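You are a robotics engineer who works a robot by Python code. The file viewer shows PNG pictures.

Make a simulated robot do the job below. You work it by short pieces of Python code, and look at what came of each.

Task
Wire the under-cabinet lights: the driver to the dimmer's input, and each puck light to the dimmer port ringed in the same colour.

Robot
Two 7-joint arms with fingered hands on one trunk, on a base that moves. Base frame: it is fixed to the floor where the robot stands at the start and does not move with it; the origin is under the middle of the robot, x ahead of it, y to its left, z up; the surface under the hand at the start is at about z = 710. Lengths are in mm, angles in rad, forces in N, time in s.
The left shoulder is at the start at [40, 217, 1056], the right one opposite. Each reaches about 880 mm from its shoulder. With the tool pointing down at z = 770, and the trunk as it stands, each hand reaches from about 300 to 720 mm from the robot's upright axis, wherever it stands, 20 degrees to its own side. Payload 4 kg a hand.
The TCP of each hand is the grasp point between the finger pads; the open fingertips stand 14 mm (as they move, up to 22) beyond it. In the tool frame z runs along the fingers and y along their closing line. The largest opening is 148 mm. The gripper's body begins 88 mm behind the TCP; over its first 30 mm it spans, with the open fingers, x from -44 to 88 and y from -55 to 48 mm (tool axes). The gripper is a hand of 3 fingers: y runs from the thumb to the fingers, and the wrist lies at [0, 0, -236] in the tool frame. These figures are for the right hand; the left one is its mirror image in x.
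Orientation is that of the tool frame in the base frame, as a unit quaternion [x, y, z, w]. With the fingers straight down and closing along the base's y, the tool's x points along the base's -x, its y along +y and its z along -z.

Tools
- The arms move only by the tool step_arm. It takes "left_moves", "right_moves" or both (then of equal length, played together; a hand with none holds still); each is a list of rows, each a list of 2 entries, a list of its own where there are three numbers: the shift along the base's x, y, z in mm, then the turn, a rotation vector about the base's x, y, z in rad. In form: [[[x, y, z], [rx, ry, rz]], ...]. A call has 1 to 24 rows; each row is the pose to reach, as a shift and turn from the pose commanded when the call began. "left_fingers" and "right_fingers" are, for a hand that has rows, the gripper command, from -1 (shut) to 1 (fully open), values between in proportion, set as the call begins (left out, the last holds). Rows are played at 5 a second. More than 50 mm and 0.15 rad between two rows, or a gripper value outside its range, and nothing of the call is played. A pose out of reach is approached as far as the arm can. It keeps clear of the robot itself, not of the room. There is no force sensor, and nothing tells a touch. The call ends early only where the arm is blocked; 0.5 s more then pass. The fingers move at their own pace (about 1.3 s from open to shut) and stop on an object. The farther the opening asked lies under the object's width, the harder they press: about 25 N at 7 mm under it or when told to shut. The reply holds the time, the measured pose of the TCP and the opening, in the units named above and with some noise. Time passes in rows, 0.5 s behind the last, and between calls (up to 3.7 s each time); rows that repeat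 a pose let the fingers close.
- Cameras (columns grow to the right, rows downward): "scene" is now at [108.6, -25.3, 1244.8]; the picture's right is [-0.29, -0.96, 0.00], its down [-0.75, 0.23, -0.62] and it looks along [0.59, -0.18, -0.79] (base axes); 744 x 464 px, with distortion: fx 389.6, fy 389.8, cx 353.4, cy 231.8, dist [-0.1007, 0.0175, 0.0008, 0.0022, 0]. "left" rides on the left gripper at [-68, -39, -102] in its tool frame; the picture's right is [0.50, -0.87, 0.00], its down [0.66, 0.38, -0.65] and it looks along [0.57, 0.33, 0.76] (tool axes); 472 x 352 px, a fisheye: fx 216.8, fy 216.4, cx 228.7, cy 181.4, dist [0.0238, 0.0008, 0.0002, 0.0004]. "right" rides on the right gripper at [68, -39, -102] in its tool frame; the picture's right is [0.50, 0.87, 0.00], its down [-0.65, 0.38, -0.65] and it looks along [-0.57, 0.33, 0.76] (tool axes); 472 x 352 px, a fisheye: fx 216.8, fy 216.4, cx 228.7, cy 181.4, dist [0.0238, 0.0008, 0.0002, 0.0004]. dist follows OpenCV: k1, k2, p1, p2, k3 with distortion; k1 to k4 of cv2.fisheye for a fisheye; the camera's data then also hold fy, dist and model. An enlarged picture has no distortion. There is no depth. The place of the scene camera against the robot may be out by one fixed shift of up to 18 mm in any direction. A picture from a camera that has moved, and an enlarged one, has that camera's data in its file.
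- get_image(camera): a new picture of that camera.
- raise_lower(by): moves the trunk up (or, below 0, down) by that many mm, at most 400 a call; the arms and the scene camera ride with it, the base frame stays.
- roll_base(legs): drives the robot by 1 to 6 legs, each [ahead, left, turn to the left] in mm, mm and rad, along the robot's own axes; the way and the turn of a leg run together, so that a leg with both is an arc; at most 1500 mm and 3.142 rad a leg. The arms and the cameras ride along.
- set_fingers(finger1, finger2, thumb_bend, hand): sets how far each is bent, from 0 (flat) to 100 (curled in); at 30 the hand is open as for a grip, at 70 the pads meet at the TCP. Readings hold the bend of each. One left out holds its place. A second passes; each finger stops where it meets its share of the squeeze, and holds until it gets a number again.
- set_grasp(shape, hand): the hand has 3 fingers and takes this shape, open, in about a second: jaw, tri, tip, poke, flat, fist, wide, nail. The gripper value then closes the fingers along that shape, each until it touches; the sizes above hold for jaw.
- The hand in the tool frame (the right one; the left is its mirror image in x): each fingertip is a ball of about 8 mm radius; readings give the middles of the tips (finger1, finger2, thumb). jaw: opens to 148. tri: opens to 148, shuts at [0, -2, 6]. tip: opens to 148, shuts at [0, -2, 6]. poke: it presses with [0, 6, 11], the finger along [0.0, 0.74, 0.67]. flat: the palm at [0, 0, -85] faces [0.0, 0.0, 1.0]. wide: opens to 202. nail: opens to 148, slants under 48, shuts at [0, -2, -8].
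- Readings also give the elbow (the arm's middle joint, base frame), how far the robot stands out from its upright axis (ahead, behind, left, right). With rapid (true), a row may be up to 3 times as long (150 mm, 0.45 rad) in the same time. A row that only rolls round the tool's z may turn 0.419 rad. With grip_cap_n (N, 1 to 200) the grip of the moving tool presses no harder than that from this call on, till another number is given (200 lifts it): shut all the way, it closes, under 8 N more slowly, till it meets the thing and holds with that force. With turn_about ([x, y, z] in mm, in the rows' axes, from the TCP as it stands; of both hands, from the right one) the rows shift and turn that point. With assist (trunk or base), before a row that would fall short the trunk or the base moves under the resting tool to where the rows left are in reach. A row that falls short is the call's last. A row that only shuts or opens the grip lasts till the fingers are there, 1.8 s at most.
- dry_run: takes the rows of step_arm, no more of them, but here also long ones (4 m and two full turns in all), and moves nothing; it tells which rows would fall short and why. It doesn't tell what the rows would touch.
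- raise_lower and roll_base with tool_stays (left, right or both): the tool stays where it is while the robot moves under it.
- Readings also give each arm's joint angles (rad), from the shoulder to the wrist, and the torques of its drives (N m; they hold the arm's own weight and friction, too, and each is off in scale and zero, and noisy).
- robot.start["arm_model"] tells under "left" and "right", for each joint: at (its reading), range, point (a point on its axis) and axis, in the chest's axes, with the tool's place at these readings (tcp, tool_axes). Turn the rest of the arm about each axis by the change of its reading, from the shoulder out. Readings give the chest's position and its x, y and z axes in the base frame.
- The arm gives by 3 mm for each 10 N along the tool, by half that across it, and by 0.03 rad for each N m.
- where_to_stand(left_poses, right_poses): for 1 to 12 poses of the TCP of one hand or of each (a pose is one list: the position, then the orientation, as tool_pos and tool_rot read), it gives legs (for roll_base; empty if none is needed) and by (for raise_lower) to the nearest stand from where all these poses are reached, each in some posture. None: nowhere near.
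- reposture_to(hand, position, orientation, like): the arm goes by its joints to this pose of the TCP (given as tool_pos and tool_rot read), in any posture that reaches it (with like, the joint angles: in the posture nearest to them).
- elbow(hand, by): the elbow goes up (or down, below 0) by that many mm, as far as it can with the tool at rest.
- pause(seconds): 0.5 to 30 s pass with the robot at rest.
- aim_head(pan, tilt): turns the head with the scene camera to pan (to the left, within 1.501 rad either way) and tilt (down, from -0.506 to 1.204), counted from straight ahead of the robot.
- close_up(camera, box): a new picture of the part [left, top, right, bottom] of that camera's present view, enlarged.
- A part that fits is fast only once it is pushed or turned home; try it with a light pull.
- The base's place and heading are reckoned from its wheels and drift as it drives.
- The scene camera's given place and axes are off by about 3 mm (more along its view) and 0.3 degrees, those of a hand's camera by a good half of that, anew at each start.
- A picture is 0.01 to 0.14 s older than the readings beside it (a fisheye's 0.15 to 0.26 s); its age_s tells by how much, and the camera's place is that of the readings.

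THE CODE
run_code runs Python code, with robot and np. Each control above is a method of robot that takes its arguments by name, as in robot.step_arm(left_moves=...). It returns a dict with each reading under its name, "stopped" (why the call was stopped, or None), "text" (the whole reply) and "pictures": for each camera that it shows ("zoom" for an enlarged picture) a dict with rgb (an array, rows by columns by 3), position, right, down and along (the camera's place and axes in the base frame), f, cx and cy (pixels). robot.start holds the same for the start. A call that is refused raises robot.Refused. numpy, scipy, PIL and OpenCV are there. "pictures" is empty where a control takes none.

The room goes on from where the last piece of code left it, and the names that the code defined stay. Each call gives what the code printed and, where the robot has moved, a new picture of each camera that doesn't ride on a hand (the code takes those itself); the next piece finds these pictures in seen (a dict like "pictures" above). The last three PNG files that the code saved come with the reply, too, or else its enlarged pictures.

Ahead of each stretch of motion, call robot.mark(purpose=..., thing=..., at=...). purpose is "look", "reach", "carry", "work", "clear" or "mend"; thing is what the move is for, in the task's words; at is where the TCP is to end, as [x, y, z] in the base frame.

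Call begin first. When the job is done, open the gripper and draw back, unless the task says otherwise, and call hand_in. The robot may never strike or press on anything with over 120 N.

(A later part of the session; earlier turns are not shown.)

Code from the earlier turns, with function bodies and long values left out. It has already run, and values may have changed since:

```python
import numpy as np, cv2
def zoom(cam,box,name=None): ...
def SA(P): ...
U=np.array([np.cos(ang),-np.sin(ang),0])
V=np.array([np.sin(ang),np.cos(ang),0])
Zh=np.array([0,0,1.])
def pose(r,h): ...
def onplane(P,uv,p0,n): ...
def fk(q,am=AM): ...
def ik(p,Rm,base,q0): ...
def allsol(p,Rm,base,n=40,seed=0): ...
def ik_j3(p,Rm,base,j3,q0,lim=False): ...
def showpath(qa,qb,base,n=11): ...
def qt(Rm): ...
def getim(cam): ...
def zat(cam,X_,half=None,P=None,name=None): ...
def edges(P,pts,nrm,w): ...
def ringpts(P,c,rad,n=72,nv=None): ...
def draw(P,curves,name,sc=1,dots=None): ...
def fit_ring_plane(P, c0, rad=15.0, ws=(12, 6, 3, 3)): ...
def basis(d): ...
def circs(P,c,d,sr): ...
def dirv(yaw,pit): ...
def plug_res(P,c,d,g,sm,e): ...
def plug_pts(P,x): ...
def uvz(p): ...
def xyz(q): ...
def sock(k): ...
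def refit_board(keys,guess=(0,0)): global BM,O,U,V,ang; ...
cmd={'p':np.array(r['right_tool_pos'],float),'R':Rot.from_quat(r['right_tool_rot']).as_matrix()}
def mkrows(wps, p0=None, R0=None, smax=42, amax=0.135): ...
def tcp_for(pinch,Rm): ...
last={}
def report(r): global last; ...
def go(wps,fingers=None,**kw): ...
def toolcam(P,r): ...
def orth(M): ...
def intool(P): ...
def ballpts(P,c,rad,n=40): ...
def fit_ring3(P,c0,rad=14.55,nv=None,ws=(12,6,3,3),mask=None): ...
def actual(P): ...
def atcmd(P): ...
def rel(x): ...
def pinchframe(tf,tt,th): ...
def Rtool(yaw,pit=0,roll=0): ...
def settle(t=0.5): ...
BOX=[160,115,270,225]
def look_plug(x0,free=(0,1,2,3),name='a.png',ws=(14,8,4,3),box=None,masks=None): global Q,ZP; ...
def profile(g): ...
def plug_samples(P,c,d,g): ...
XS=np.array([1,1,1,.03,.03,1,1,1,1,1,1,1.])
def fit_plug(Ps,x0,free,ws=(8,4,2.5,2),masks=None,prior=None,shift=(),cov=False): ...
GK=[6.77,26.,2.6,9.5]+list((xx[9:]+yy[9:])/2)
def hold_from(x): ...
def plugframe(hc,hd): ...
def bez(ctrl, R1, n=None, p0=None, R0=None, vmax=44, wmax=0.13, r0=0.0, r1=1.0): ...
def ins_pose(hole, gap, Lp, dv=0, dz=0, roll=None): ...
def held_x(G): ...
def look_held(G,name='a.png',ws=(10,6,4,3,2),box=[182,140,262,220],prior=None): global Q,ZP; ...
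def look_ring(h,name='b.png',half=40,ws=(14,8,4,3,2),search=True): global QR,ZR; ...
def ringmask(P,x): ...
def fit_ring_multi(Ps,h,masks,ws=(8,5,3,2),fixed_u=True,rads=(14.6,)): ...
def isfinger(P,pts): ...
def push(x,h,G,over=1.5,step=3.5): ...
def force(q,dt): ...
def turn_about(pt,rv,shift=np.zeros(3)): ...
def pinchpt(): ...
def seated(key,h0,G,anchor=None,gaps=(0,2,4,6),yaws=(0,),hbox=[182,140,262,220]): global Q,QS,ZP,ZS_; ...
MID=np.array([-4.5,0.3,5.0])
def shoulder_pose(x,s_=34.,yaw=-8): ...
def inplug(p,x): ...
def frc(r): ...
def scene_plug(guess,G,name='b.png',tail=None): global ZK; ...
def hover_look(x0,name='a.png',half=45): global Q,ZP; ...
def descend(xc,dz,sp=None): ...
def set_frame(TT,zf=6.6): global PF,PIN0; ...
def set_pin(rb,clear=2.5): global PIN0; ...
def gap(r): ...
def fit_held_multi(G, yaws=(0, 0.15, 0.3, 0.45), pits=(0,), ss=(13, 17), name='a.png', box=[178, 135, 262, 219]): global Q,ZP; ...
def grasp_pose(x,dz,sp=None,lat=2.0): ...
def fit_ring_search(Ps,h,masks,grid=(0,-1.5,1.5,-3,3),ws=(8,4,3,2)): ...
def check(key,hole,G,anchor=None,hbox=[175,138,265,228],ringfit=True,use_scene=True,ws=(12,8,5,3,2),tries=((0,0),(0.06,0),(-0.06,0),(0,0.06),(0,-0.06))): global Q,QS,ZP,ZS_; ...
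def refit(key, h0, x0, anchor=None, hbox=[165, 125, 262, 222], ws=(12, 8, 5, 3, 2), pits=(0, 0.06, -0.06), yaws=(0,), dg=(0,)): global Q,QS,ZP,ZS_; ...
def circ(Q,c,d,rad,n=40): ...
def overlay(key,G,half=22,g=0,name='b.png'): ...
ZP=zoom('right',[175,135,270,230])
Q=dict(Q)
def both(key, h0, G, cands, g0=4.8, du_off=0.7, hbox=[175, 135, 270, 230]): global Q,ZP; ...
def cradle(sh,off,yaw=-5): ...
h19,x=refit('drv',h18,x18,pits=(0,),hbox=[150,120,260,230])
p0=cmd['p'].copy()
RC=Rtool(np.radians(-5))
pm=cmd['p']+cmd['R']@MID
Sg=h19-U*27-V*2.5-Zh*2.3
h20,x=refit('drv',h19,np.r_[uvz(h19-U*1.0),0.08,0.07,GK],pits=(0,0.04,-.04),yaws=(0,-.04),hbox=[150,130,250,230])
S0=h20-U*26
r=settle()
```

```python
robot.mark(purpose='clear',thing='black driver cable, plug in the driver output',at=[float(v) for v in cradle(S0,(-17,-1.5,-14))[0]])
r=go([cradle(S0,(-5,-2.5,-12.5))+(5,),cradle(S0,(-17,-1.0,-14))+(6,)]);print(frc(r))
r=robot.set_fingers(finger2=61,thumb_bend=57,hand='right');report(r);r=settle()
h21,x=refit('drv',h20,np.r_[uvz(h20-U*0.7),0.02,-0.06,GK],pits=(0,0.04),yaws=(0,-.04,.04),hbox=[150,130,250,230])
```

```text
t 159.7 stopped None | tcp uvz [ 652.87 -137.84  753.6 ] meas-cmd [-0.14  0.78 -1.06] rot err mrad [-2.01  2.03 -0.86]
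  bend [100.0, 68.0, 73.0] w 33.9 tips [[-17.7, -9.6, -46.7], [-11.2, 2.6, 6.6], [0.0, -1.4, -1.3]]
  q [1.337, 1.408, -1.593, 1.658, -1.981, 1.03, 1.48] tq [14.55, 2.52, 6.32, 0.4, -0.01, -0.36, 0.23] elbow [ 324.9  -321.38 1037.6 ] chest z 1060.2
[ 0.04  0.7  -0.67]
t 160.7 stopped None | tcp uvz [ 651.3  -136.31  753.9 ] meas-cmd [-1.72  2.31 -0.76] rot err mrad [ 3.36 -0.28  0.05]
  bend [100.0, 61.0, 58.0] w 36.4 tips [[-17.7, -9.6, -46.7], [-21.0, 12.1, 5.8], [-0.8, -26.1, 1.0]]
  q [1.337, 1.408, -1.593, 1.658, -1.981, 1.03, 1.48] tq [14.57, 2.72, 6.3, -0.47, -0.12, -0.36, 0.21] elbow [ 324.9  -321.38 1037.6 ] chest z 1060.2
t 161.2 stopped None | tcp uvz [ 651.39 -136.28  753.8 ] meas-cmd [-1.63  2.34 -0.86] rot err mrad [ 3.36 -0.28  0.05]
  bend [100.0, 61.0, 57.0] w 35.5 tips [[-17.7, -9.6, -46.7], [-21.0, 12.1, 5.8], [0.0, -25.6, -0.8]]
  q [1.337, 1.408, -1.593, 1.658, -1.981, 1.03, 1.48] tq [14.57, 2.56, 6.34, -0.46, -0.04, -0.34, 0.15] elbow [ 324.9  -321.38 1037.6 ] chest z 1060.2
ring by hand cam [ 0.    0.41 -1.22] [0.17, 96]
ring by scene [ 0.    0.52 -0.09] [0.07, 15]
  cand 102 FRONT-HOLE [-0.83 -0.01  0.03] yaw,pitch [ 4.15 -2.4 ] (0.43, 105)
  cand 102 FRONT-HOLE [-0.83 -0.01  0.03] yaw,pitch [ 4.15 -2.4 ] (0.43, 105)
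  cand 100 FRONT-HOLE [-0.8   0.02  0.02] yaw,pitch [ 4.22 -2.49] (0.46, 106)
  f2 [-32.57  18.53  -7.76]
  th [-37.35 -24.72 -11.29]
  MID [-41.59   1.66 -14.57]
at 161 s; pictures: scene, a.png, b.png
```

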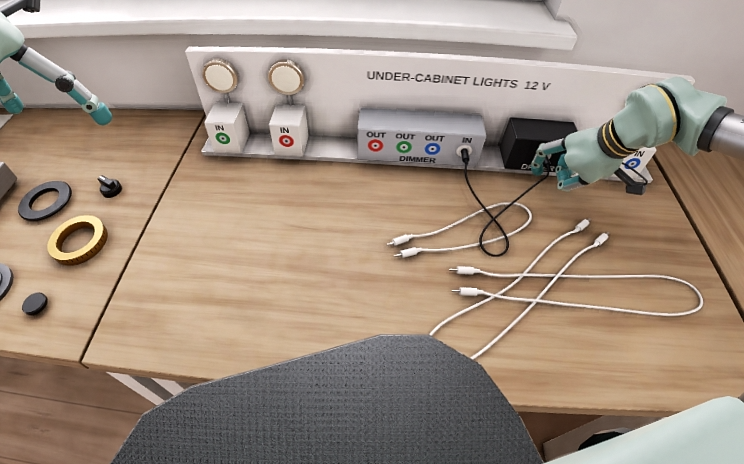

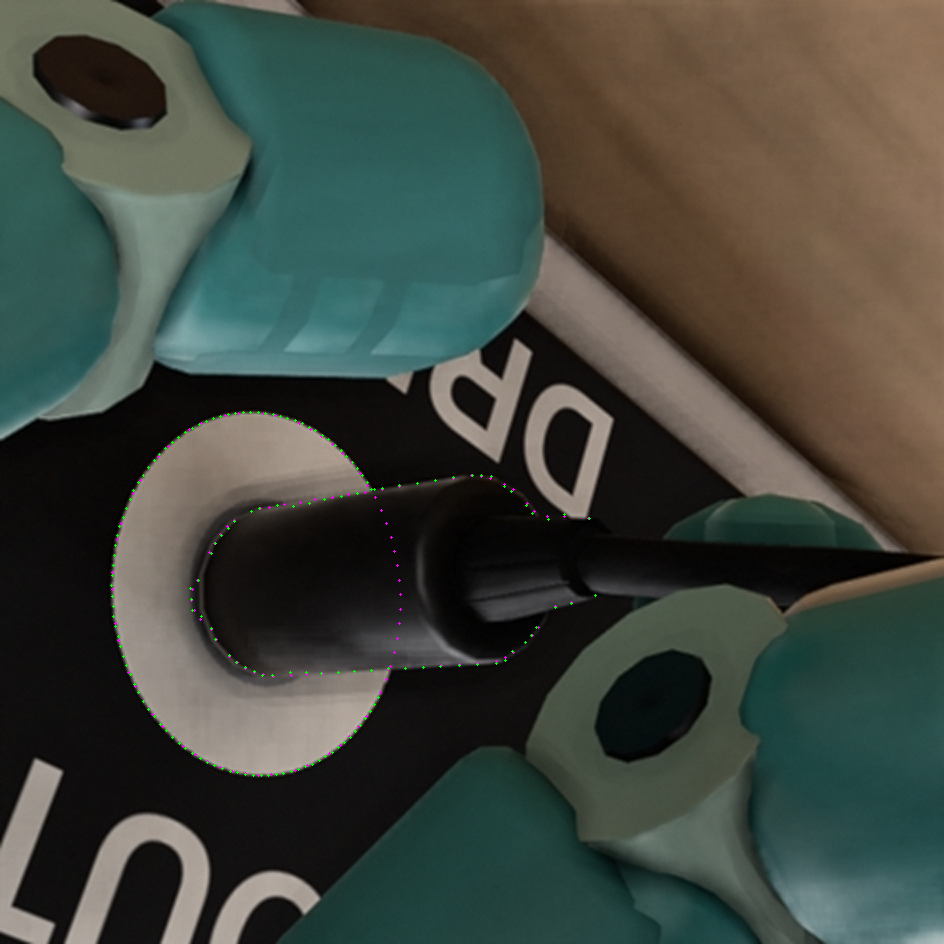

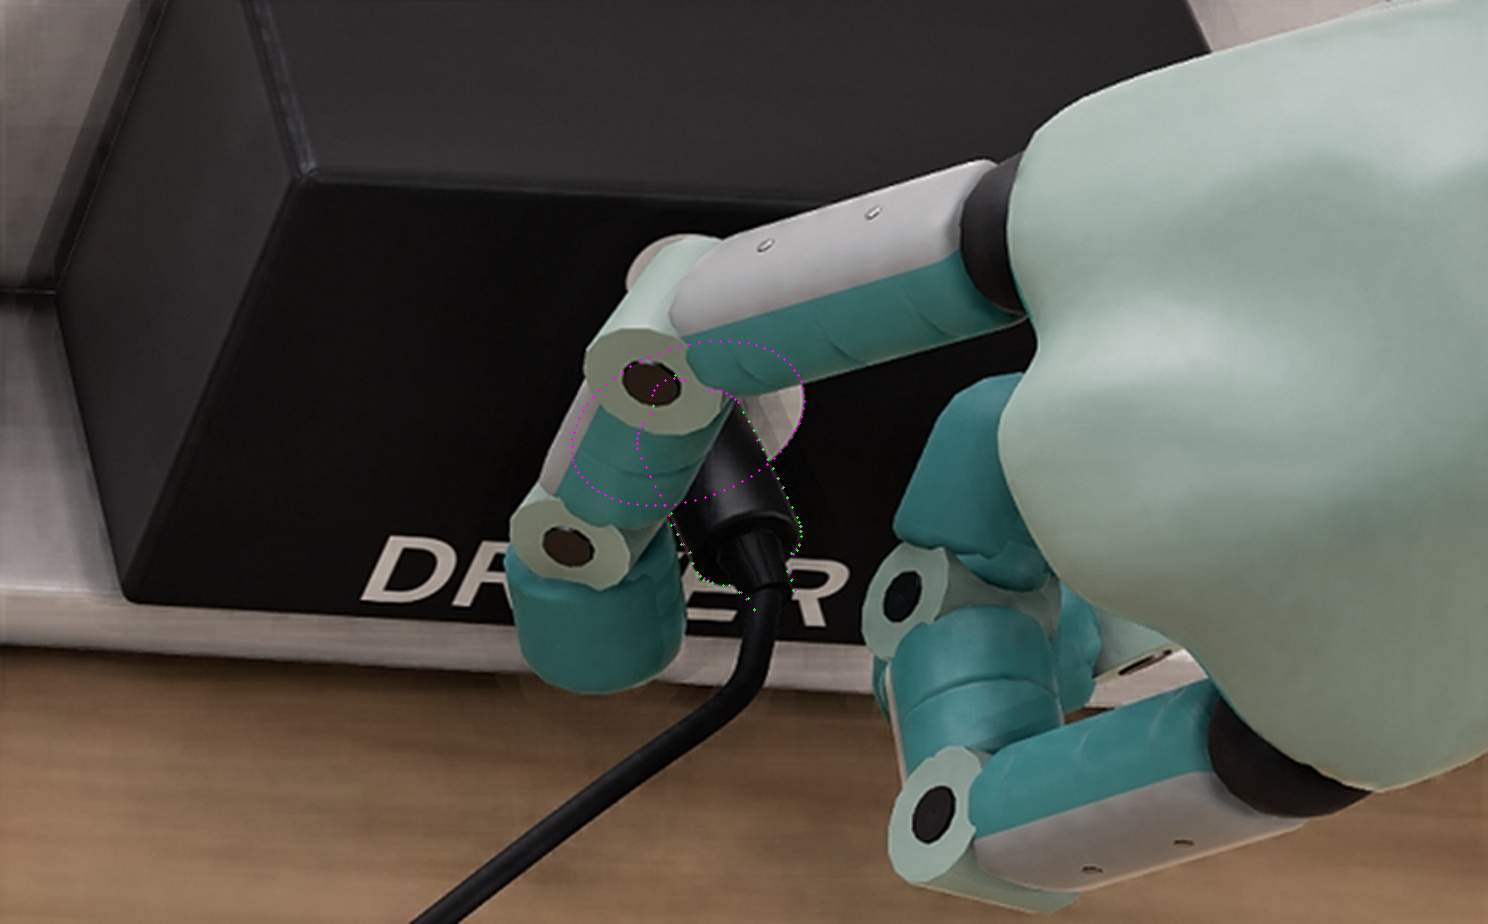

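```python
GW=[6.0,26.0,1.75,14.0,3.6,2.6,10.0]
def front(tip,yaw): return [tip[0]-14*np.cos(yaw),tip[1]-14*np.sin(yaw),720.2,yaw]
xC1=scene_plug(front((588,-210.6),-0.85),GW,name='a.png')
xC2=scene_plug(front((559,-237.6),-0.85),GW,name='b.png')
zoom('scene',[380,150,744,400],'c.png');
```

```text
scene plug [ 582.13 -201.38  720.2    -0.85] (0.18, 70)
scene plug [ 551.93 -227.68  720.2    -0.85] (0.22, 72)
at 161 s; pictures: a.png, b.png, c.png
```

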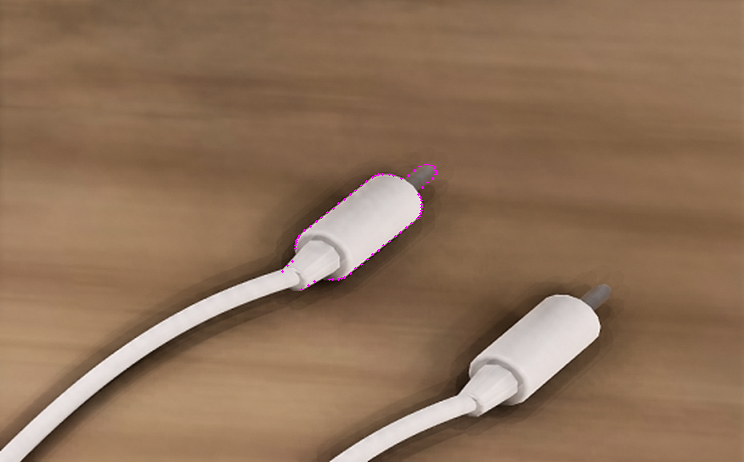

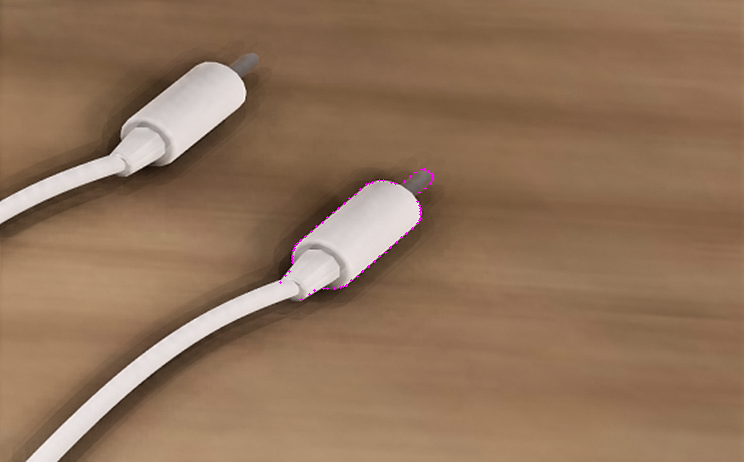

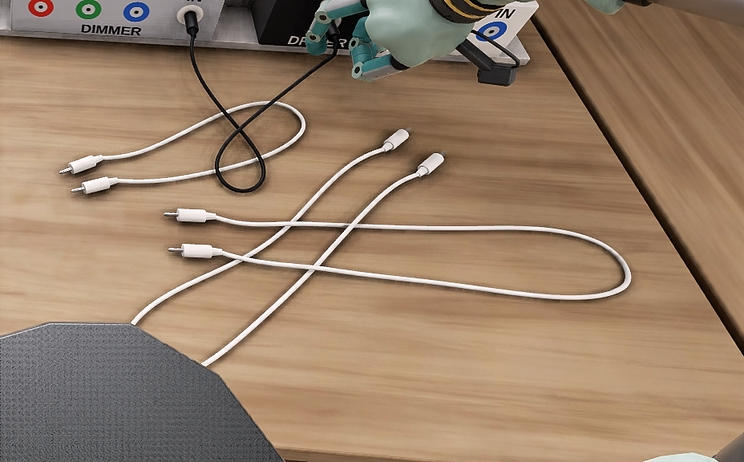

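```python
SP=16.0
xg=xC2.copy();xg[:3]+=[-1.2,-1.2,-1.4]
pg_,Rg=grasp_pose(xg,2.8)
ph=pg_+Zh*42
wps=bez([cmd['p']+Zh*70-U*2,ph+Zh*45+U*40,ph],Rg,r0=0.18)
rows=mkrows(wps+[(pg_,Rg)],amax=0.149);print(len(rows),robot.dry_run(right_moves=rows)['text'])
for w in wps: print(uvz(w[0]))
```

```text
11 every row is in reach
right fingertips at the last pose, as now bent (base frame): [[408.0, -396.0, 769.0], [441.0, -393.0, 724.0], [401.0, -409.0, 721.0]]
[ 652.55 -138.87  761.62]
[ 648.71 -141.91  777.77]
[ 637.34 -151.35  793.65]
[ 621.33 -164.17  801.06]
[ 603.78 -177.25  801.71]
[ 585.9  -189.22  797.57]
[ 568.14 -199.29  789.6 ]
[ 550.95 -206.48  778.09]
[ 539.25 -209.07  767.58]
[ 535.17 -209.3   763.21]
at 161 s; pictures: scene
```

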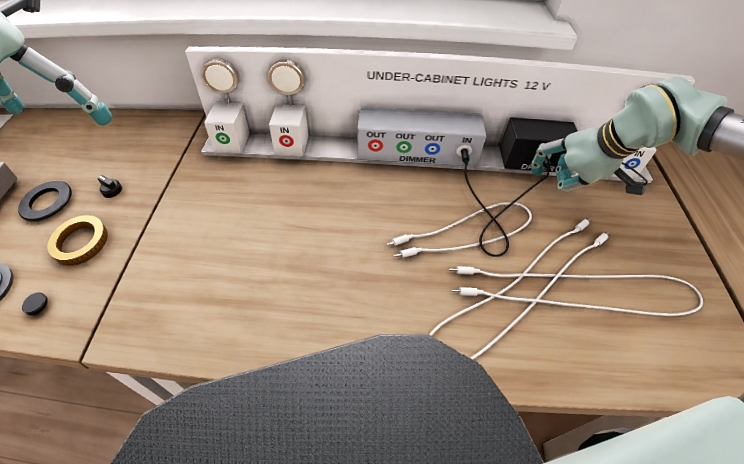

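```python
robot.mark(purpose='reach',thing='white cable for the blue puck light, its first plug',at=[float(v) for v in pg_])
r=go(wps,amax=0.149);r=settle()
xh=hover_look(xg)
XS_=XS;print(XS)
xf,e,n=fit_plug([Q],xh,[0,1,2,3,7,8,9,10,11],ws=(6,4,3,2));print(xf,e,n)
draw(ZP,[plug_pts(Q,xf)],'b.png',2)
```

```text
t 163.9 stopped None | tcp uvz [ 533.9  -207.12  762.9 ] meas-cmd [-1.27  2.18 -0.31] rot err mrad [ 5.18 -2.85  1.11]
  bend [100.0, 61.0, 58.0] w 35.1 tips [[-17.7, -9.6, -46.7], [-21.0, 12.1, 5.8], [0.1, -24.1, -1.6]]
  q [1.302, 1.686, -1.614, 2.162, -2.541, 1.335, 2.506] tq [7.05, 2.46, 5.5, 0.2, -0.14, -0.3, 0.18] elbow [ 238.17 -367.09 1057.5 ] chest z 1055.4
t 164.4 stopped None | tcp uvz [ 533.99 -207.62  762.4 ] meas-cmd [-1.17  1.68 -0.81] rot err mrad [ 5.18 -2.85  1.11]
  bend [100.0, 61.0, 58.0] w 35.1 tips [[-17.7, -9.6, -46.7], [-21.0, 12.1, 5.8], [0.1, -24.1, -1.6]]
  q [1.302, 1.686, -1.614, 2.159, -2.539, 1.333, 2.505] tq [7.26, 3.2, 6.27, 0.39, -0.16, -0.21, 0.1] elbow [ 238.17 -367.09 1057.5 ] chest z 1055.4
plug [ 551.19 -229.13  718.81   -0.85] change [ 0.46 -0.25  0.01  0.  ] (0.23, 79) rel [16.49  1.86 44.79]
[1.   1.   1.   0.03 0.03 1.   1.   1.   1.   1.   1.   1.  ]
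[ 551.06 -229.18  718.95   -0.85    0.      6.     26.      1.72   13.64    3.92    2.74    9.85] 0.19 78
at 164 s; pictures: scene, a.png, b.png
```

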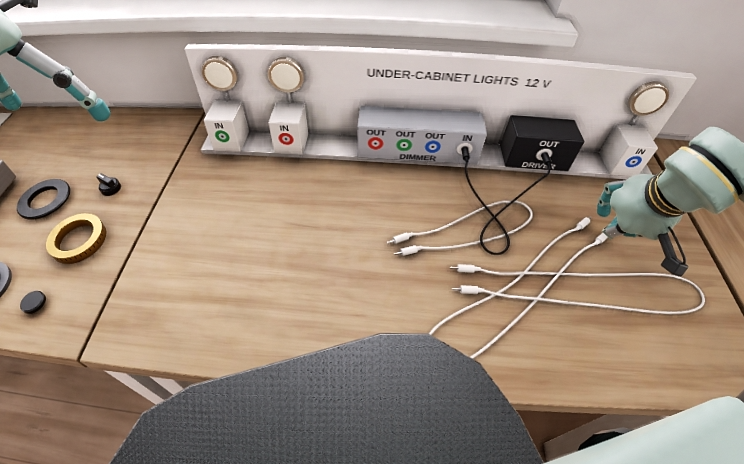

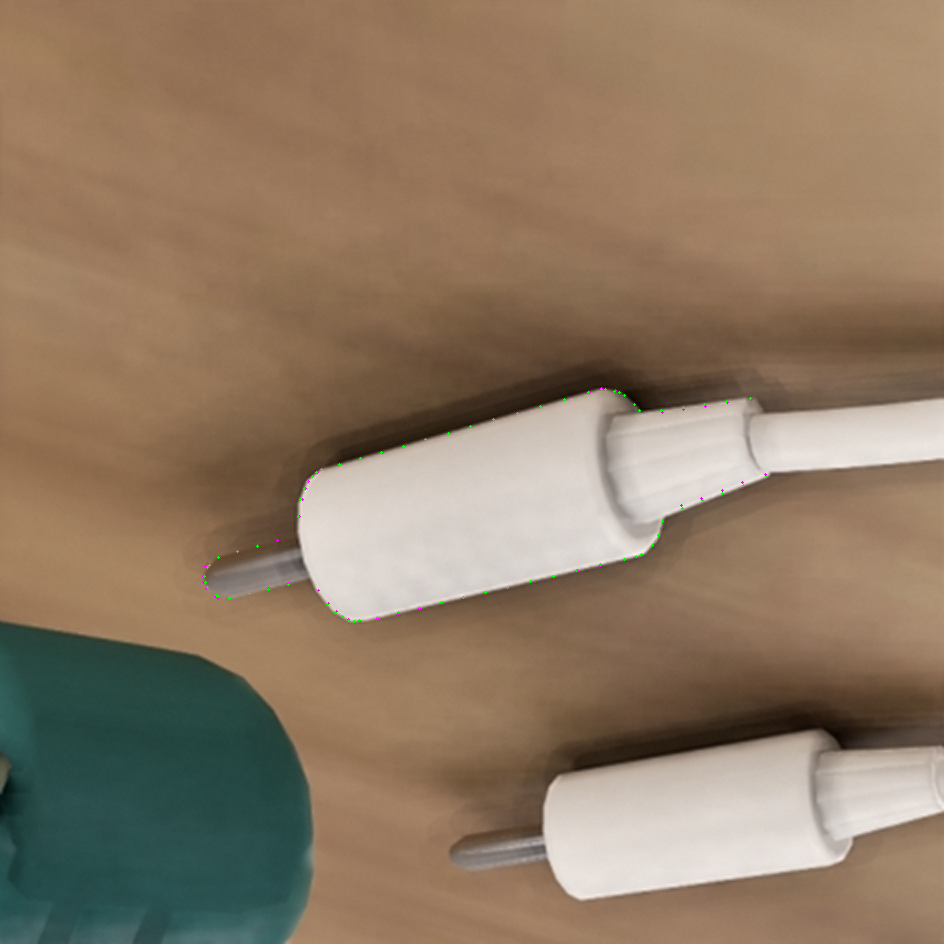

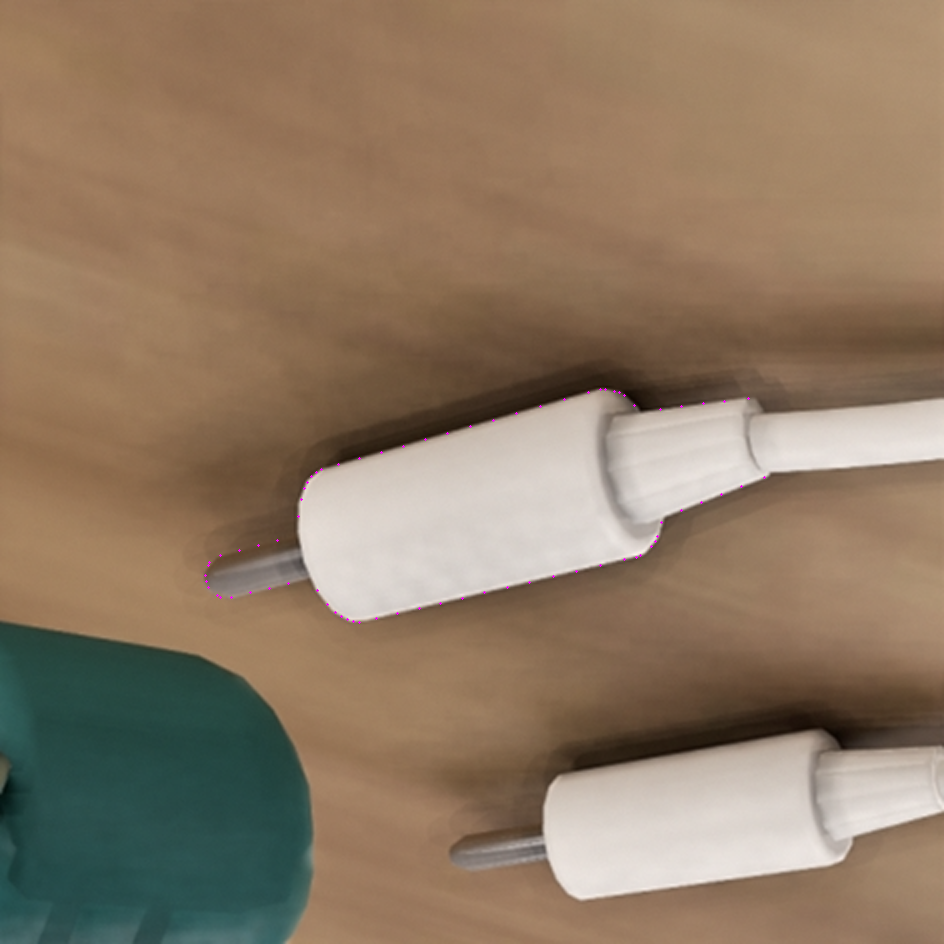

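```python
GW=[6.0,26.0,1.75,13.9,3.9,2.75,9.85]
xh=np.r_[xf[:5],GW]
xd=descend(xh,3.1)
for nm,t in [('f2',last['right_fingertips'][1]),('th',last['right_fingertips'][2])]: print(' ',nm,inplug(t,xd))
```

```text
t 165.6 stopped None | tcp uvz [ 535.28 -206.78  720.3 ] meas-cmd [-0.21  2.83 -1.36] rot err mrad [ 4.04 -1.37 -4.91]
  bend [100.0, 61.0, 58.0] w 35.1 tips [[-17.7, -9.6, -46.7], [-21.0, 12.1, 5.8], [0.1, -24.1, -1.6]]
  q [1.234, 1.642, -1.695, 2.117, -2.609, 1.206, 2.639] tq [7.34, 3.55, 5.11, 0.1, -0.26, -0.24, 0.19] elbow [ 250.3  -362.67 1052.  ] chest z 1055.4
t 166.1 stopped None | tcp uvz [ 535.03 -206.45  720.1 ] meas-cmd [-0.45  3.16 -1.56] rot err mrad [ 5.61 -2.81 -1.88]
  bend [100.0, 61.0, 58.0] w 35.1 tips [[-17.7, -9.6, -46.7], [-21.0, 12.1, 5.8], [0.1, -24.1, -1.6]]
  q [1.234, 1.642, -1.695, 2.117, -2.609, 1.206, 2.639] tq [7.89, 3.7, 5.88, 0.66, -0.21, -0.08, 0.2] elbow [ 250.3  -362.67 1052.  ] chest z 1055.4
plug [ 551.93 -229.34  719.19   -0.84    0.  ] [0.19, 59] rel [16.69  1.49  2.87]
  f2 [-14.09  22.53   6.3 ]
  th [-13.33 -19.93   3.67]
at 166 s; pictures: scene, a.png
```

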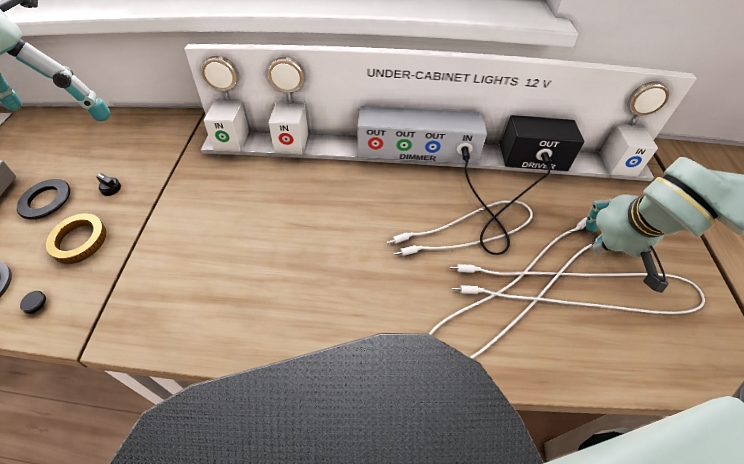

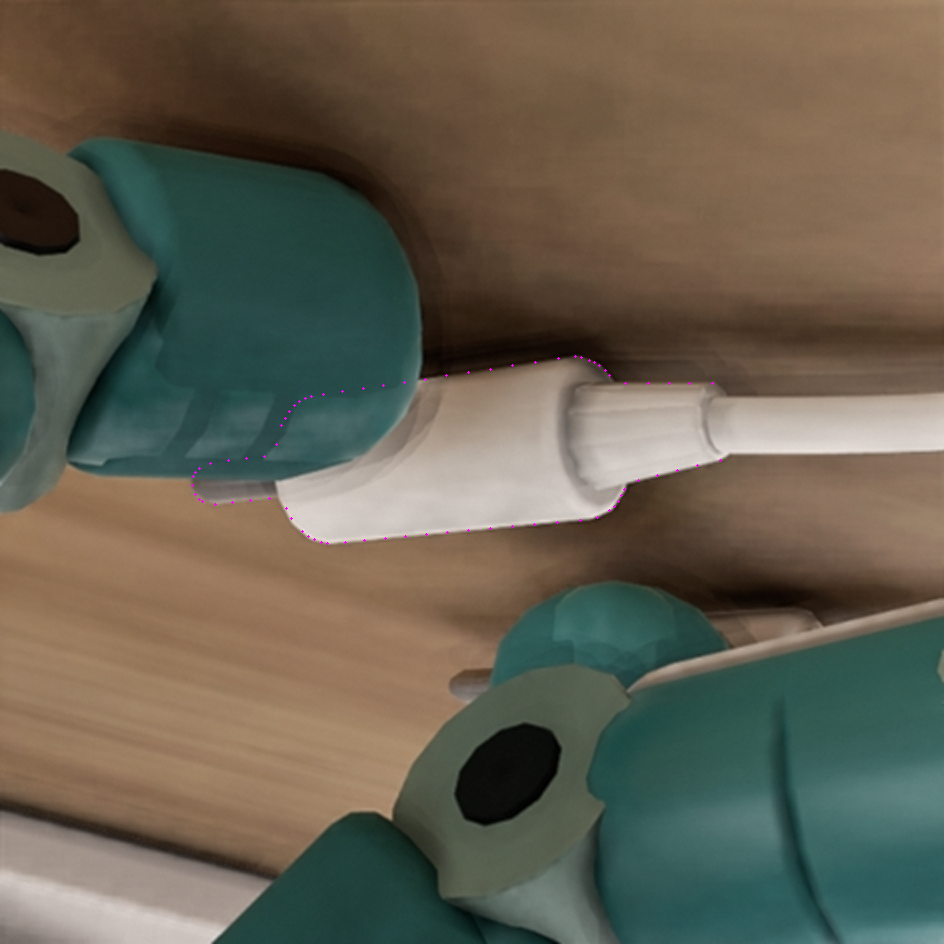

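```python
r=robot.set_fingers(finger2=70,thumb_bend=70,hand='right');report(r);print(gap(r))
r=settle();print(gap(r))
if gap(r)>20:
    robot.mark(purpose='carry',thing='white cable for the blue puck light, first plug to the blue puck socket',at=[float(v) for v in sock('pb')-U*35])
    r=go([(cmd['p']+Zh*7,cmd['R'],7),(cmd['p']+Zh*25,cmd['R'],18)]);r=settle();print(gap(r))
    xx=fit_held_multi(GW,ss=(16,20))
else: zoom('right',BOX,'a.png')
```

```text
t 167.6 stopped None | tcp uvz [ 534.31 -204.37  723.4 ] meas-cmd [-1.17  5.24  1.74] rot err mrad [ 5.38 -6.74  0.23]
  bend [100.0, 70.0, 79.0] w 30.8 tips [[-17.7, -9.6, -46.7], [-6.3, 0.8, 6.5], [0.1, 6.5, -7.1]]
  q [1.234, 1.642, -1.693, 2.119, -2.609, 1.204, 2.639] tq [5.83, 3.87, 4.54, 0.8, -0.05, 0.25, 0.19] elbow [ 252.23 -361.03 1051.8 ] chest z 1055.4
16.075136080294932
t 168.4 stopped None | tcp uvz [ 533.81 -204.46  723.2 ] meas-cmd [-1.67  5.15  1.54] rot err mrad [ 7.56 -2.71 -1.47]
  bend [100.0, 70.0, 76.0] w 31.6 tips [[-17.7, -9.6, -46.7], [-8.7, -2.1, 5.9], [0.2, 4.8, -4.8]]
  q [1.234, 1.642, -1.693, 2.119, -2.609, 1.206, 2.637] tq [6.58, 3.72, 4.84, 0.24, -0.1, 0.23, 0.12] elbow [ 252.23 -361.03 1051.8 ] chest z 1055.4
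15.53415591527264
at 168 s; pictures: scene, a.png
```

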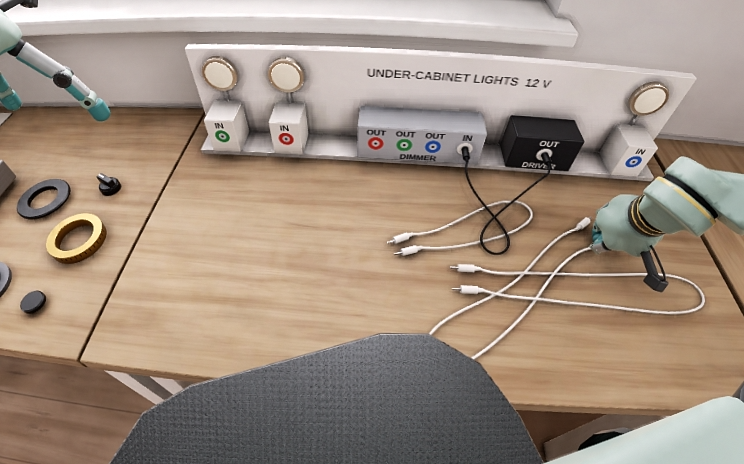

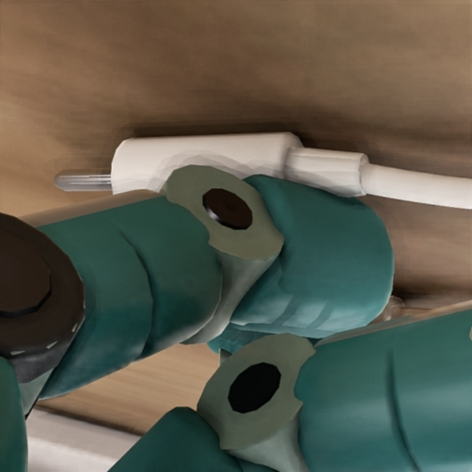

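```python
robot.mark(purpose='mend',thing='white cable for the blue puck light, its first plug',at=[float(v) for v in cmd['p']])
d=dirv(xd[3],0);l=np.cross(Zh,d)
r=go([(cmd['p']+Zh*10,cmd['R'],10),(cmd['p']+Zh*30-l*12,cmd['R'],24)])
r=robot.set_fingers(finger2=61,thumb_bend=61,hand='right');report(r);r=settle()
xg=xd.copy();xg[:3]=uvz(xyz(xd[:3])-l*14)
best=None
P=atcmd(getim('right'));ZP=zat('right',xyz(xg[:3])-d*12,half=45,P=P);Q=atcmd(ZP)
def search_plug(Q,xg,ds=(0,-4,4),dl=(0,-4,4),dy=(0,-.15,.15)):
    d=dirv(xg[3],0);l=np.cross(Zh,d);best=None
    for a in ds:
      for b in dl:
        for c in dy:
            xx=xg.copy();xx[:3]=uvz(xyz(xg[:3])+a*d+b*l);xx[3]+=c
            try: xx,e,n=fit_plug([Q],xx,[0,1,3],ws=(24,14,8,4,2))
            except Exception: continue
            if best is None or n/(e+0.3)>best[2]/(best[1]+0.3): best=(xx,e,n)
            if best[1]<0.35 and best[2]>55: return best
    return best
xx,e,n=search_plug(Q,xg);xx,e,n=fit_plug([Q],xx,[0,1,2,3],ws=(6,3,2));print(xx[:4],e,n,rel(xx));draw(ZP,[plug_pts(Q,xx)],'a.png',2);xh=xx
```

```text
t 169.5 stopped None | tcp uvz [ 525.86 -213.67  750.2 ] meas-cmd [-0.64  3.91 -1.46] rot err mrad [ 5.52 -0.87 -2.02]
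  bend [100.0, 70.0, 76.0] w 31.8 tips [[-17.7, -9.6, -46.7], [-7.8, -2.7, 6.4], [0.2, 4.8, -4.8]]
  q [1.258, 1.703, -1.635, 2.164, -2.559, 1.267, 2.552] tq [8.12, 3.88, 6.26, 0.9, -0.17, -0.07, 0.1] elbow [ 231.73 -367.41 1061.1 ] chest z 1055.4
t 170.4 stopped None | tcp uvz [ 524.6  -213.75  749.4 ] meas-cmd [-1.91  3.83 -2.26] rot err mrad [ 5.52 -0.87 -2.02]
  bend [100.0, 62.0, 63.0] w 33.7 tips [[-17.7, -9.6, -46.7], [-19.8, 11.2, 5.5], [0.1, -16.5, -0.3]]
  q [1.258, 1.705, -1.634, 2.164, -2.557, 1.267, 2.55] tq [7.28, 4.07, 6.08, 0.59, -0.19, -0.18, 0.18] elbow [ 231.73 -367.41 1061.1 ] chest z 1055.4
t 170.9 stopped None | tcp uvz [ 524.64 -213.84  749.4 ] meas-cmd [-1.87  3.74 -2.26] rot err mrad [ 5.52 -0.87 -2.02]
  bend [100.0, 61.0, 63.0] w 33.7 tips [[-17.7, -9.6, -46.7], [-20.6, 11.8, 5.7], [0.1, -16.5, -0.3]]
  q [1.258, 1.705, -1.634, 2.164, -2.557, 1.267, 2.55] tq [7.49, 3.15, 6.18, 0.62, -0.11, -0.12, 0.24] elbow [ 231.73 -367.41 1061.1 ] chest z 1055.4
[ 540.29 -233.68  720.27   -1.03] 0.3 76 [12.2  -1.2  31.79]
at 171 s; pictures: scene, a.png
```

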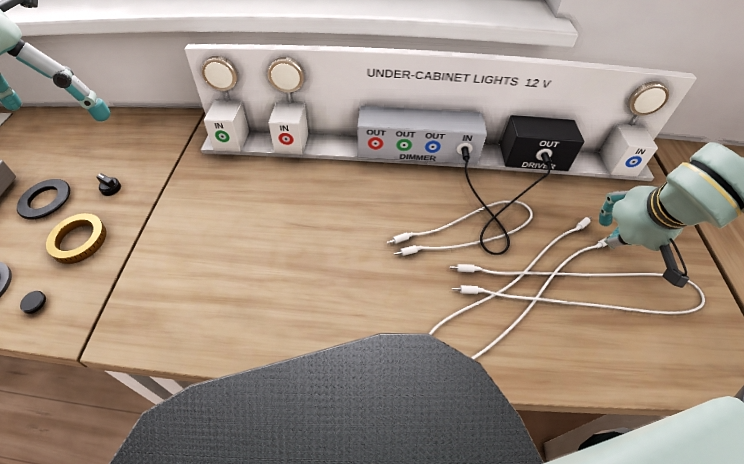

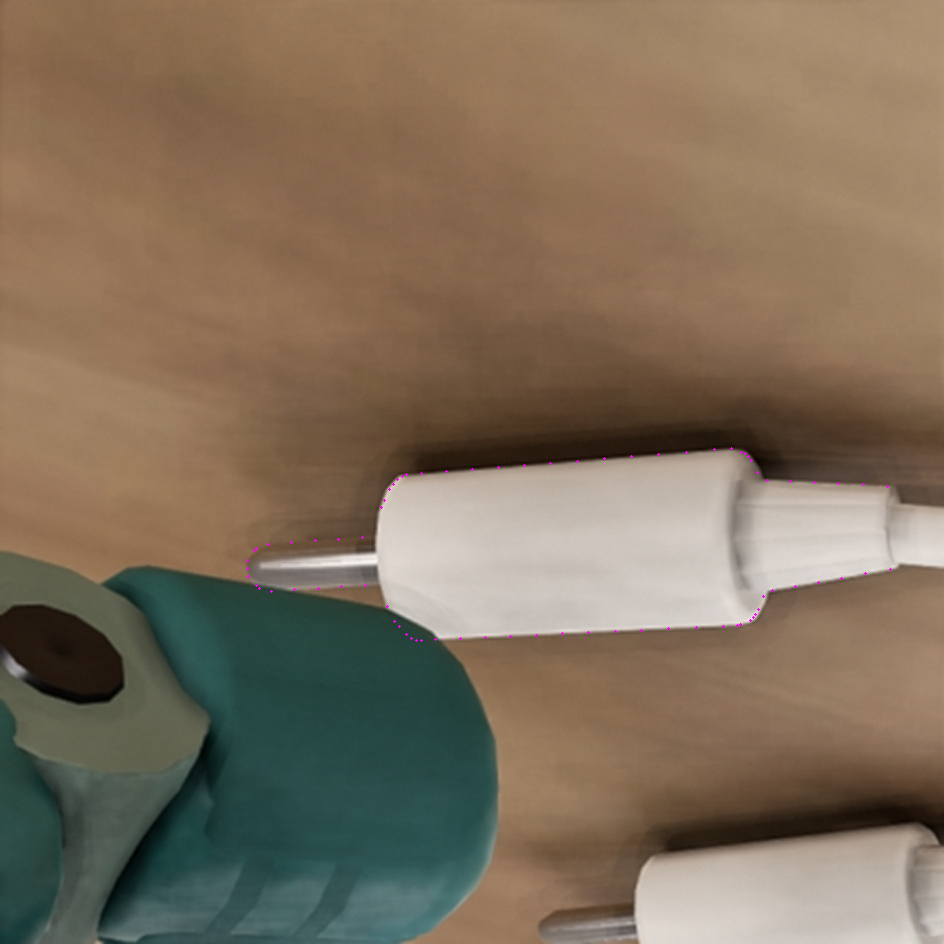

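```python
def descend(xc,dz,sp=None,lat=-2.2):
    pg_,Rg=grasp_pose(xc,dz,sp,lat)
    wps=[(pg_+Zh*18,Rg,30),(pg_+Zh*6,Rg,16),(pg_,Rg,6)]
    t=robot.dry_run(right_moves=mkrows(wps))['text'];assert 'every row' in t,t
    r=go(wps);r=settle()
    x=look_plug(xc,ws=(16,10,5,3,2))
    for nm,t in [('f2',last['right_fingertips'][1]),('th',last['right_fingertips'][2])]: print(' ',nm,inplug(t,x))
    return x
xc=xh.copy();xc[2]=719.2;xc[:2]+=[0.5,-0.4]
xd=descend(xc,2.8)
```

```text
t 172.3 stopped None | tcp uvz [ 522.52 -211.24  721.  ] meas-cmd [-2.94  2.9  -0.61] rot err mrad [-1.42 -3.08  0.14]
  bend [100.0, 61.0, 63.0] w 33.7 tips [[-17.7, -9.6, -46.7], [-20.6, 11.8, 5.7], [0.1, -16.5, -0.3]]
  q [1.21, 1.621, -1.672, 2.152, -2.69, 1.351, 2.806] tq [7.75, 4.12, 5.24, 0.32, -0.29, -0.15, 0.2] elbow [ 257.47 -357.97 1048.6 ] chest z 1055.4
t 172.8 stopped None | tcp uvz [ 522.06 -211.43  720.9 ] meas-cmd [-3.4   2.72 -0.71] rot err mrad [-1.42 -3.08  0.14]
  bend [100.0, 61.0, 63.0] w 33.7 tips [[-17.7, -9.6, -46.7], [-20.6, 11.8, 5.7], [0.1, -16.5, -0.3]]
  q [1.21, 1.623, -1.674, 2.152, -2.69, 1.349, 2.806] tq [7.92, 3.84, 5.51, 0.58, -0.2, -0.06, 0.19] elbow [ 257.47 -357.97 1048.6 ] chest z 1055.4
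plug [ 541.43 -231.69  719.38   -1.04    0.  ] [0.15, 54] rel [14.23 -4.14  2.62]
  f2 [-12.08  16.46   5.97]
  th [-14.3  -18.86   2.31]
at 173 s; pictures: scene, a.png
```

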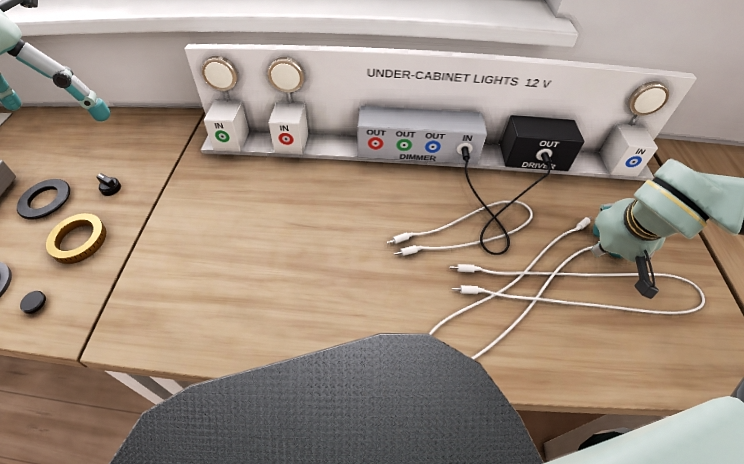

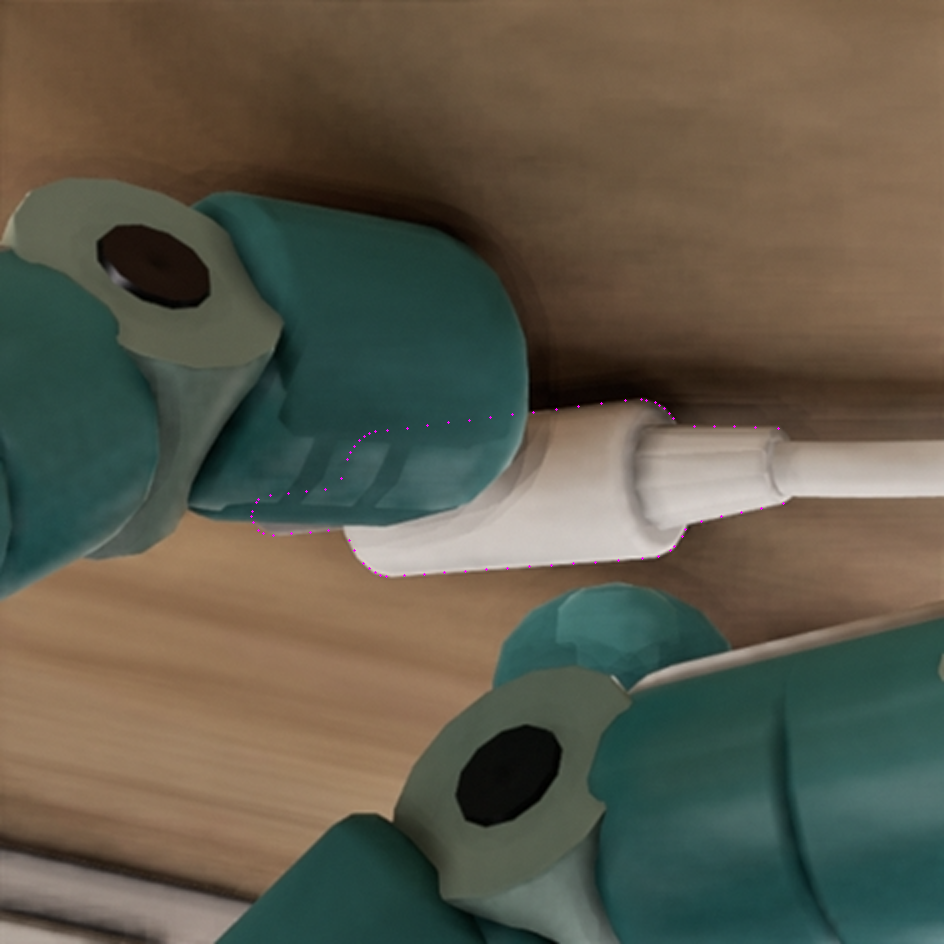

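```python
r=robot.set_fingers(finger2=69.5,thumb_bend=66.5,hand='right');report(r);print(gap(r))
if gap(r)>20:
    robot.mark(purpose='carry',thing='white cable for the blue puck light, first plug to the blue puck socket',at=[float(v) for v in sock('pb')-U*35])
    r=go([(cmd['p']+Zh*7,cmd['R'],7),(cmd['p']+Zh*25,cmd['R'],18)]);r=settle();print(gap(r))
    xx=fit_held_multi(GW,ss=(16,20),yaws=(-.1,.1,.3))
else: zoom('right',BOX,'a.png')
```

```text
t 174.1 stopped None | tcp uvz [ 523.95 -212.39  722.  ] meas-cmd [-1.51  1.75  0.39] rot err mrad [-1.5  -5.03  0.31]
  bend [100.0, 66.0, 66.0] w 28.3 tips [[-17.7, -9.6, -46.7], [-9.9, 7.9, 8.3], [0.3, -5.1, -7.3]]
  q [1.211, 1.625, -1.67, 2.154, -2.69, 1.351, 2.806] tq [6.88, 3.88, 4.51, 1.35, 0.23, 0.26, 0.15] elbow [ 259.16 -358.15 1049.4 ] chest z 1055.4
22.724436186625184
t 175.4 stopped None | tcp uvz [ 523.19 -212.38  744.8 ] meas-cmd [-2.27  1.77 -1.81] rot err mrad [-4.37 -1.43 -5.2 ]
  bend [100.0, 73.0, 66.0] w 34.2 tips [[-17.7, -9.6, -46.7], [-0.6, 1.9, 4.5], [0.6, -11.2, -0.5]]
  q [1.239, 1.648, -1.618, 2.175, -2.648, 1.419, 2.73] tq [8.91, 2.95, 5.84, 0.88, -0.18, -0.03, 0.08] elbow [ 251.3  -364.64 1053.2 ] chest z 1055.4
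t 176.0 stopped None | tcp uvz [ 523.37 -212.3   744.8 ] meas-cmd [-2.09  1.85 -1.81] rot err mrad [-2.42 -1.51 -4.79]
  bend [100.0, 73.0, 67.0] w 34.6 tips [[-17.7, -9.6, -46.7], [-0.6, 1.9, 4.5], [0.4, -10.2, -0.1]]
  q [1.239, 1.648, -1.616, 2.175, -2.649, 1.419, 2.73] tq [8.51, 3.68, 5.35, 0.76, -0.22, -0.08, 0.16] elbow [ 251.3  -364.64 1053.2 ] chest z 1055.4
12.98345100502944
held [ 523.19 -234.01  747.62] yaw,pitch vs hand [-14.45   0.3 ] 0.0 3 sd [0.03 0.01 0.04 0.03 0.02] [6, 4, 4, 4, 2, 2]
  f2 [-18.17  10.92  -4.72]
  th [-11.2    0.57  -1.13]
at 176 s; pictures: scene, a.png
```

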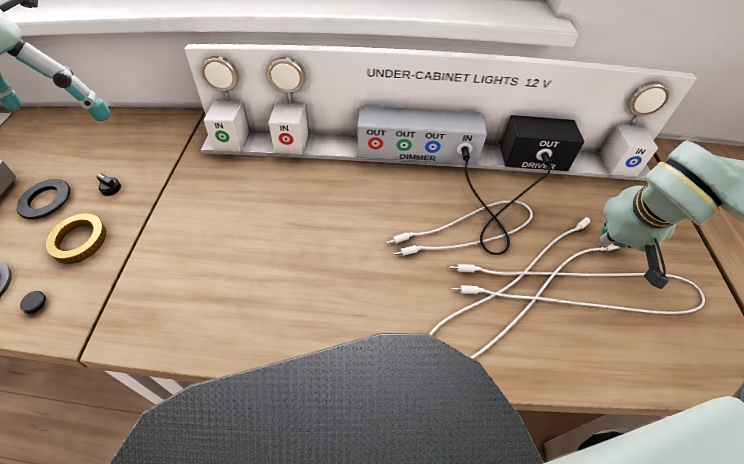

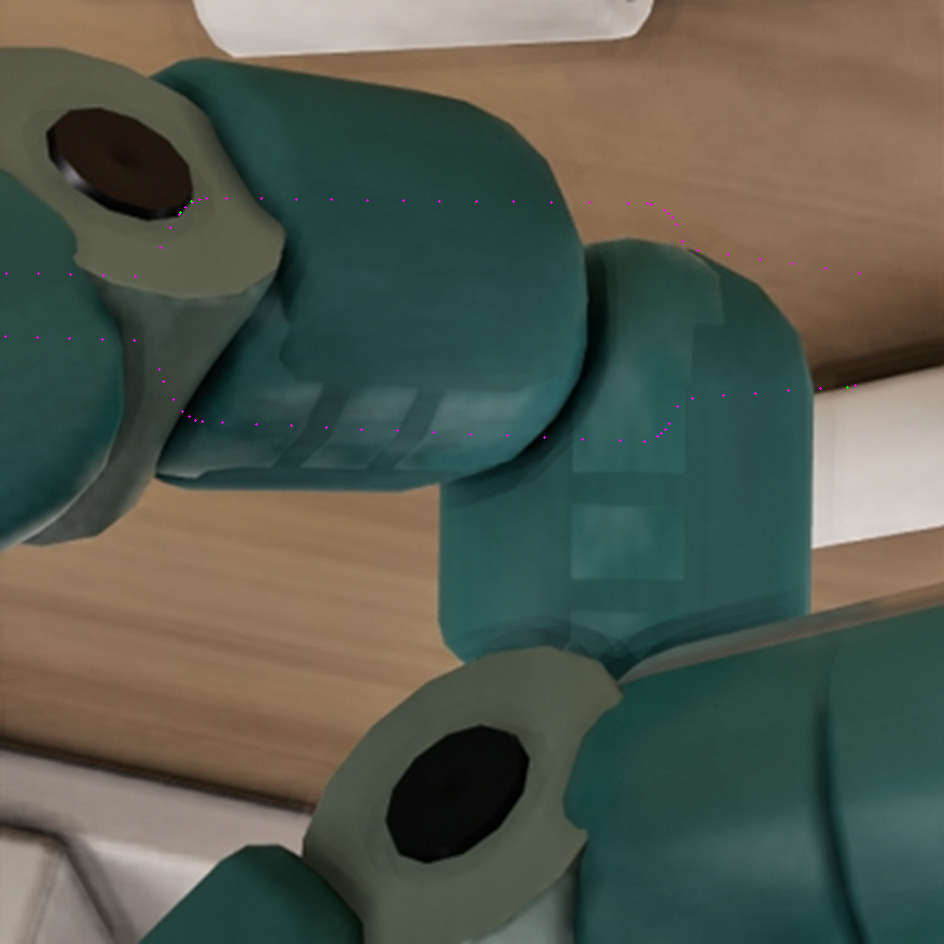

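```python
import linecache,re
ks=sorted([k for k in linecache.cache if re.fullmatch(r'code\d+',k)],key=lambda k:int(k[4:]))
print(len(ks),ks[:3],ks[-3:])
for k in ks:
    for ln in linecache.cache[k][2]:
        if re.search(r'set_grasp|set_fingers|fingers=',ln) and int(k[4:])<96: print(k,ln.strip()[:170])
print(robot.start['arm_model']['right'].keys() if isinstance(robot.start['arm_model']['right'],dict) else '')
print([ (j['range']) for j in robot.start['arm_model']['right']['joints']] if 'joints' in robot.start['arm_model']['right'] else robot.start['arm_model']['right'])
print({k:robot.start[k] for k in robot.start if 'finger' in k or 'bend' in k})
print({k:last[k] for k in last if 'left' in k})
```

```text
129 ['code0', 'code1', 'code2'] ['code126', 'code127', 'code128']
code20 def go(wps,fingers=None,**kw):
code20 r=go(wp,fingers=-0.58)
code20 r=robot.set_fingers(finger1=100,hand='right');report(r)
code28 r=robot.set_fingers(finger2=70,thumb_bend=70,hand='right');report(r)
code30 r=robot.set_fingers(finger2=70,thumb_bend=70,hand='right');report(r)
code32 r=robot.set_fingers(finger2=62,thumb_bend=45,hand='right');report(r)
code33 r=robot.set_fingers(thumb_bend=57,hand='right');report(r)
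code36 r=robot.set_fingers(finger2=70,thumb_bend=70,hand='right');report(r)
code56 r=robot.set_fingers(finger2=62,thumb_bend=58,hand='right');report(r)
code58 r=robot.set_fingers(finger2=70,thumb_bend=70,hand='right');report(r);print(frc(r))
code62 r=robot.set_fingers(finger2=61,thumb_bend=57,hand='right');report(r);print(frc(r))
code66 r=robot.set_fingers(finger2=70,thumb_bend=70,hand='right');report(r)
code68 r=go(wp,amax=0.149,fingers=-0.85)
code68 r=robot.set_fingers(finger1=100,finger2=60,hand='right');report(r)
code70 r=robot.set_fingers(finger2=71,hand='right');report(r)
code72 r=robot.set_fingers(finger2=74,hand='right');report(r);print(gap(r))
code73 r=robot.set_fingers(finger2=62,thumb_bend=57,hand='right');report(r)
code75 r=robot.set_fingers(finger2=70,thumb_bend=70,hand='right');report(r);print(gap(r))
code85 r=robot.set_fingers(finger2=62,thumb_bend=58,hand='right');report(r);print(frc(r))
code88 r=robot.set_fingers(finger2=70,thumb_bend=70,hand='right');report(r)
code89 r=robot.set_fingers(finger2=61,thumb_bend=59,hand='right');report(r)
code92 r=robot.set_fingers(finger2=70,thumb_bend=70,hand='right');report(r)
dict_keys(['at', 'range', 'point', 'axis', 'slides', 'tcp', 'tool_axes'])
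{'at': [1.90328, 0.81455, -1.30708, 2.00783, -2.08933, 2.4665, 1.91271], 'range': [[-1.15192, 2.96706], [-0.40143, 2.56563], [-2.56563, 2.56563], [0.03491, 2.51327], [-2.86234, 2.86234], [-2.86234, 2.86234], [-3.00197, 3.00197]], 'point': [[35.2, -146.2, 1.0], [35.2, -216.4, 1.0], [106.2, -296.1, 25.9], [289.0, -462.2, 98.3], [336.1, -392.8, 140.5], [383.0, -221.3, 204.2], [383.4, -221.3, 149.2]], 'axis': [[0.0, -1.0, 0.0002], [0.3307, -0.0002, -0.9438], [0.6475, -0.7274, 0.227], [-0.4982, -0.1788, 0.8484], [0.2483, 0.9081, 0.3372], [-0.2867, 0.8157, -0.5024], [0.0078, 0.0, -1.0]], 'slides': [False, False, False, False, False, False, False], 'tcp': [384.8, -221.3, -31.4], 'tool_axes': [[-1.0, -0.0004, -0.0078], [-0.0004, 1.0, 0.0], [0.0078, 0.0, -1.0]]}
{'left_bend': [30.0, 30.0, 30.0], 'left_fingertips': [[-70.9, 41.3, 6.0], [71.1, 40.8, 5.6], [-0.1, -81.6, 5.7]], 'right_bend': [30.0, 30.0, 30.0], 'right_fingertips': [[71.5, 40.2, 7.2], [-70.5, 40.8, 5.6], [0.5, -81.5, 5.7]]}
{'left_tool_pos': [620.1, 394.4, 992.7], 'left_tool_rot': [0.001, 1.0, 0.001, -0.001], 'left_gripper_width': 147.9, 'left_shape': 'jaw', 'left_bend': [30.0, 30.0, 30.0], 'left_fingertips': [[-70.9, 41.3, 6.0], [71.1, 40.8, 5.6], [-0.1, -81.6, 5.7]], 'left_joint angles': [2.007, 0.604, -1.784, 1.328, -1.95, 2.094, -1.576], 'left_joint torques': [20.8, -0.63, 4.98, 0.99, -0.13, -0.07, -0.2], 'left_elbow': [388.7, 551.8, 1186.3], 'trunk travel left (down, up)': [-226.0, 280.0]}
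at 176 s; pictures: none, as the robot has not moved
```

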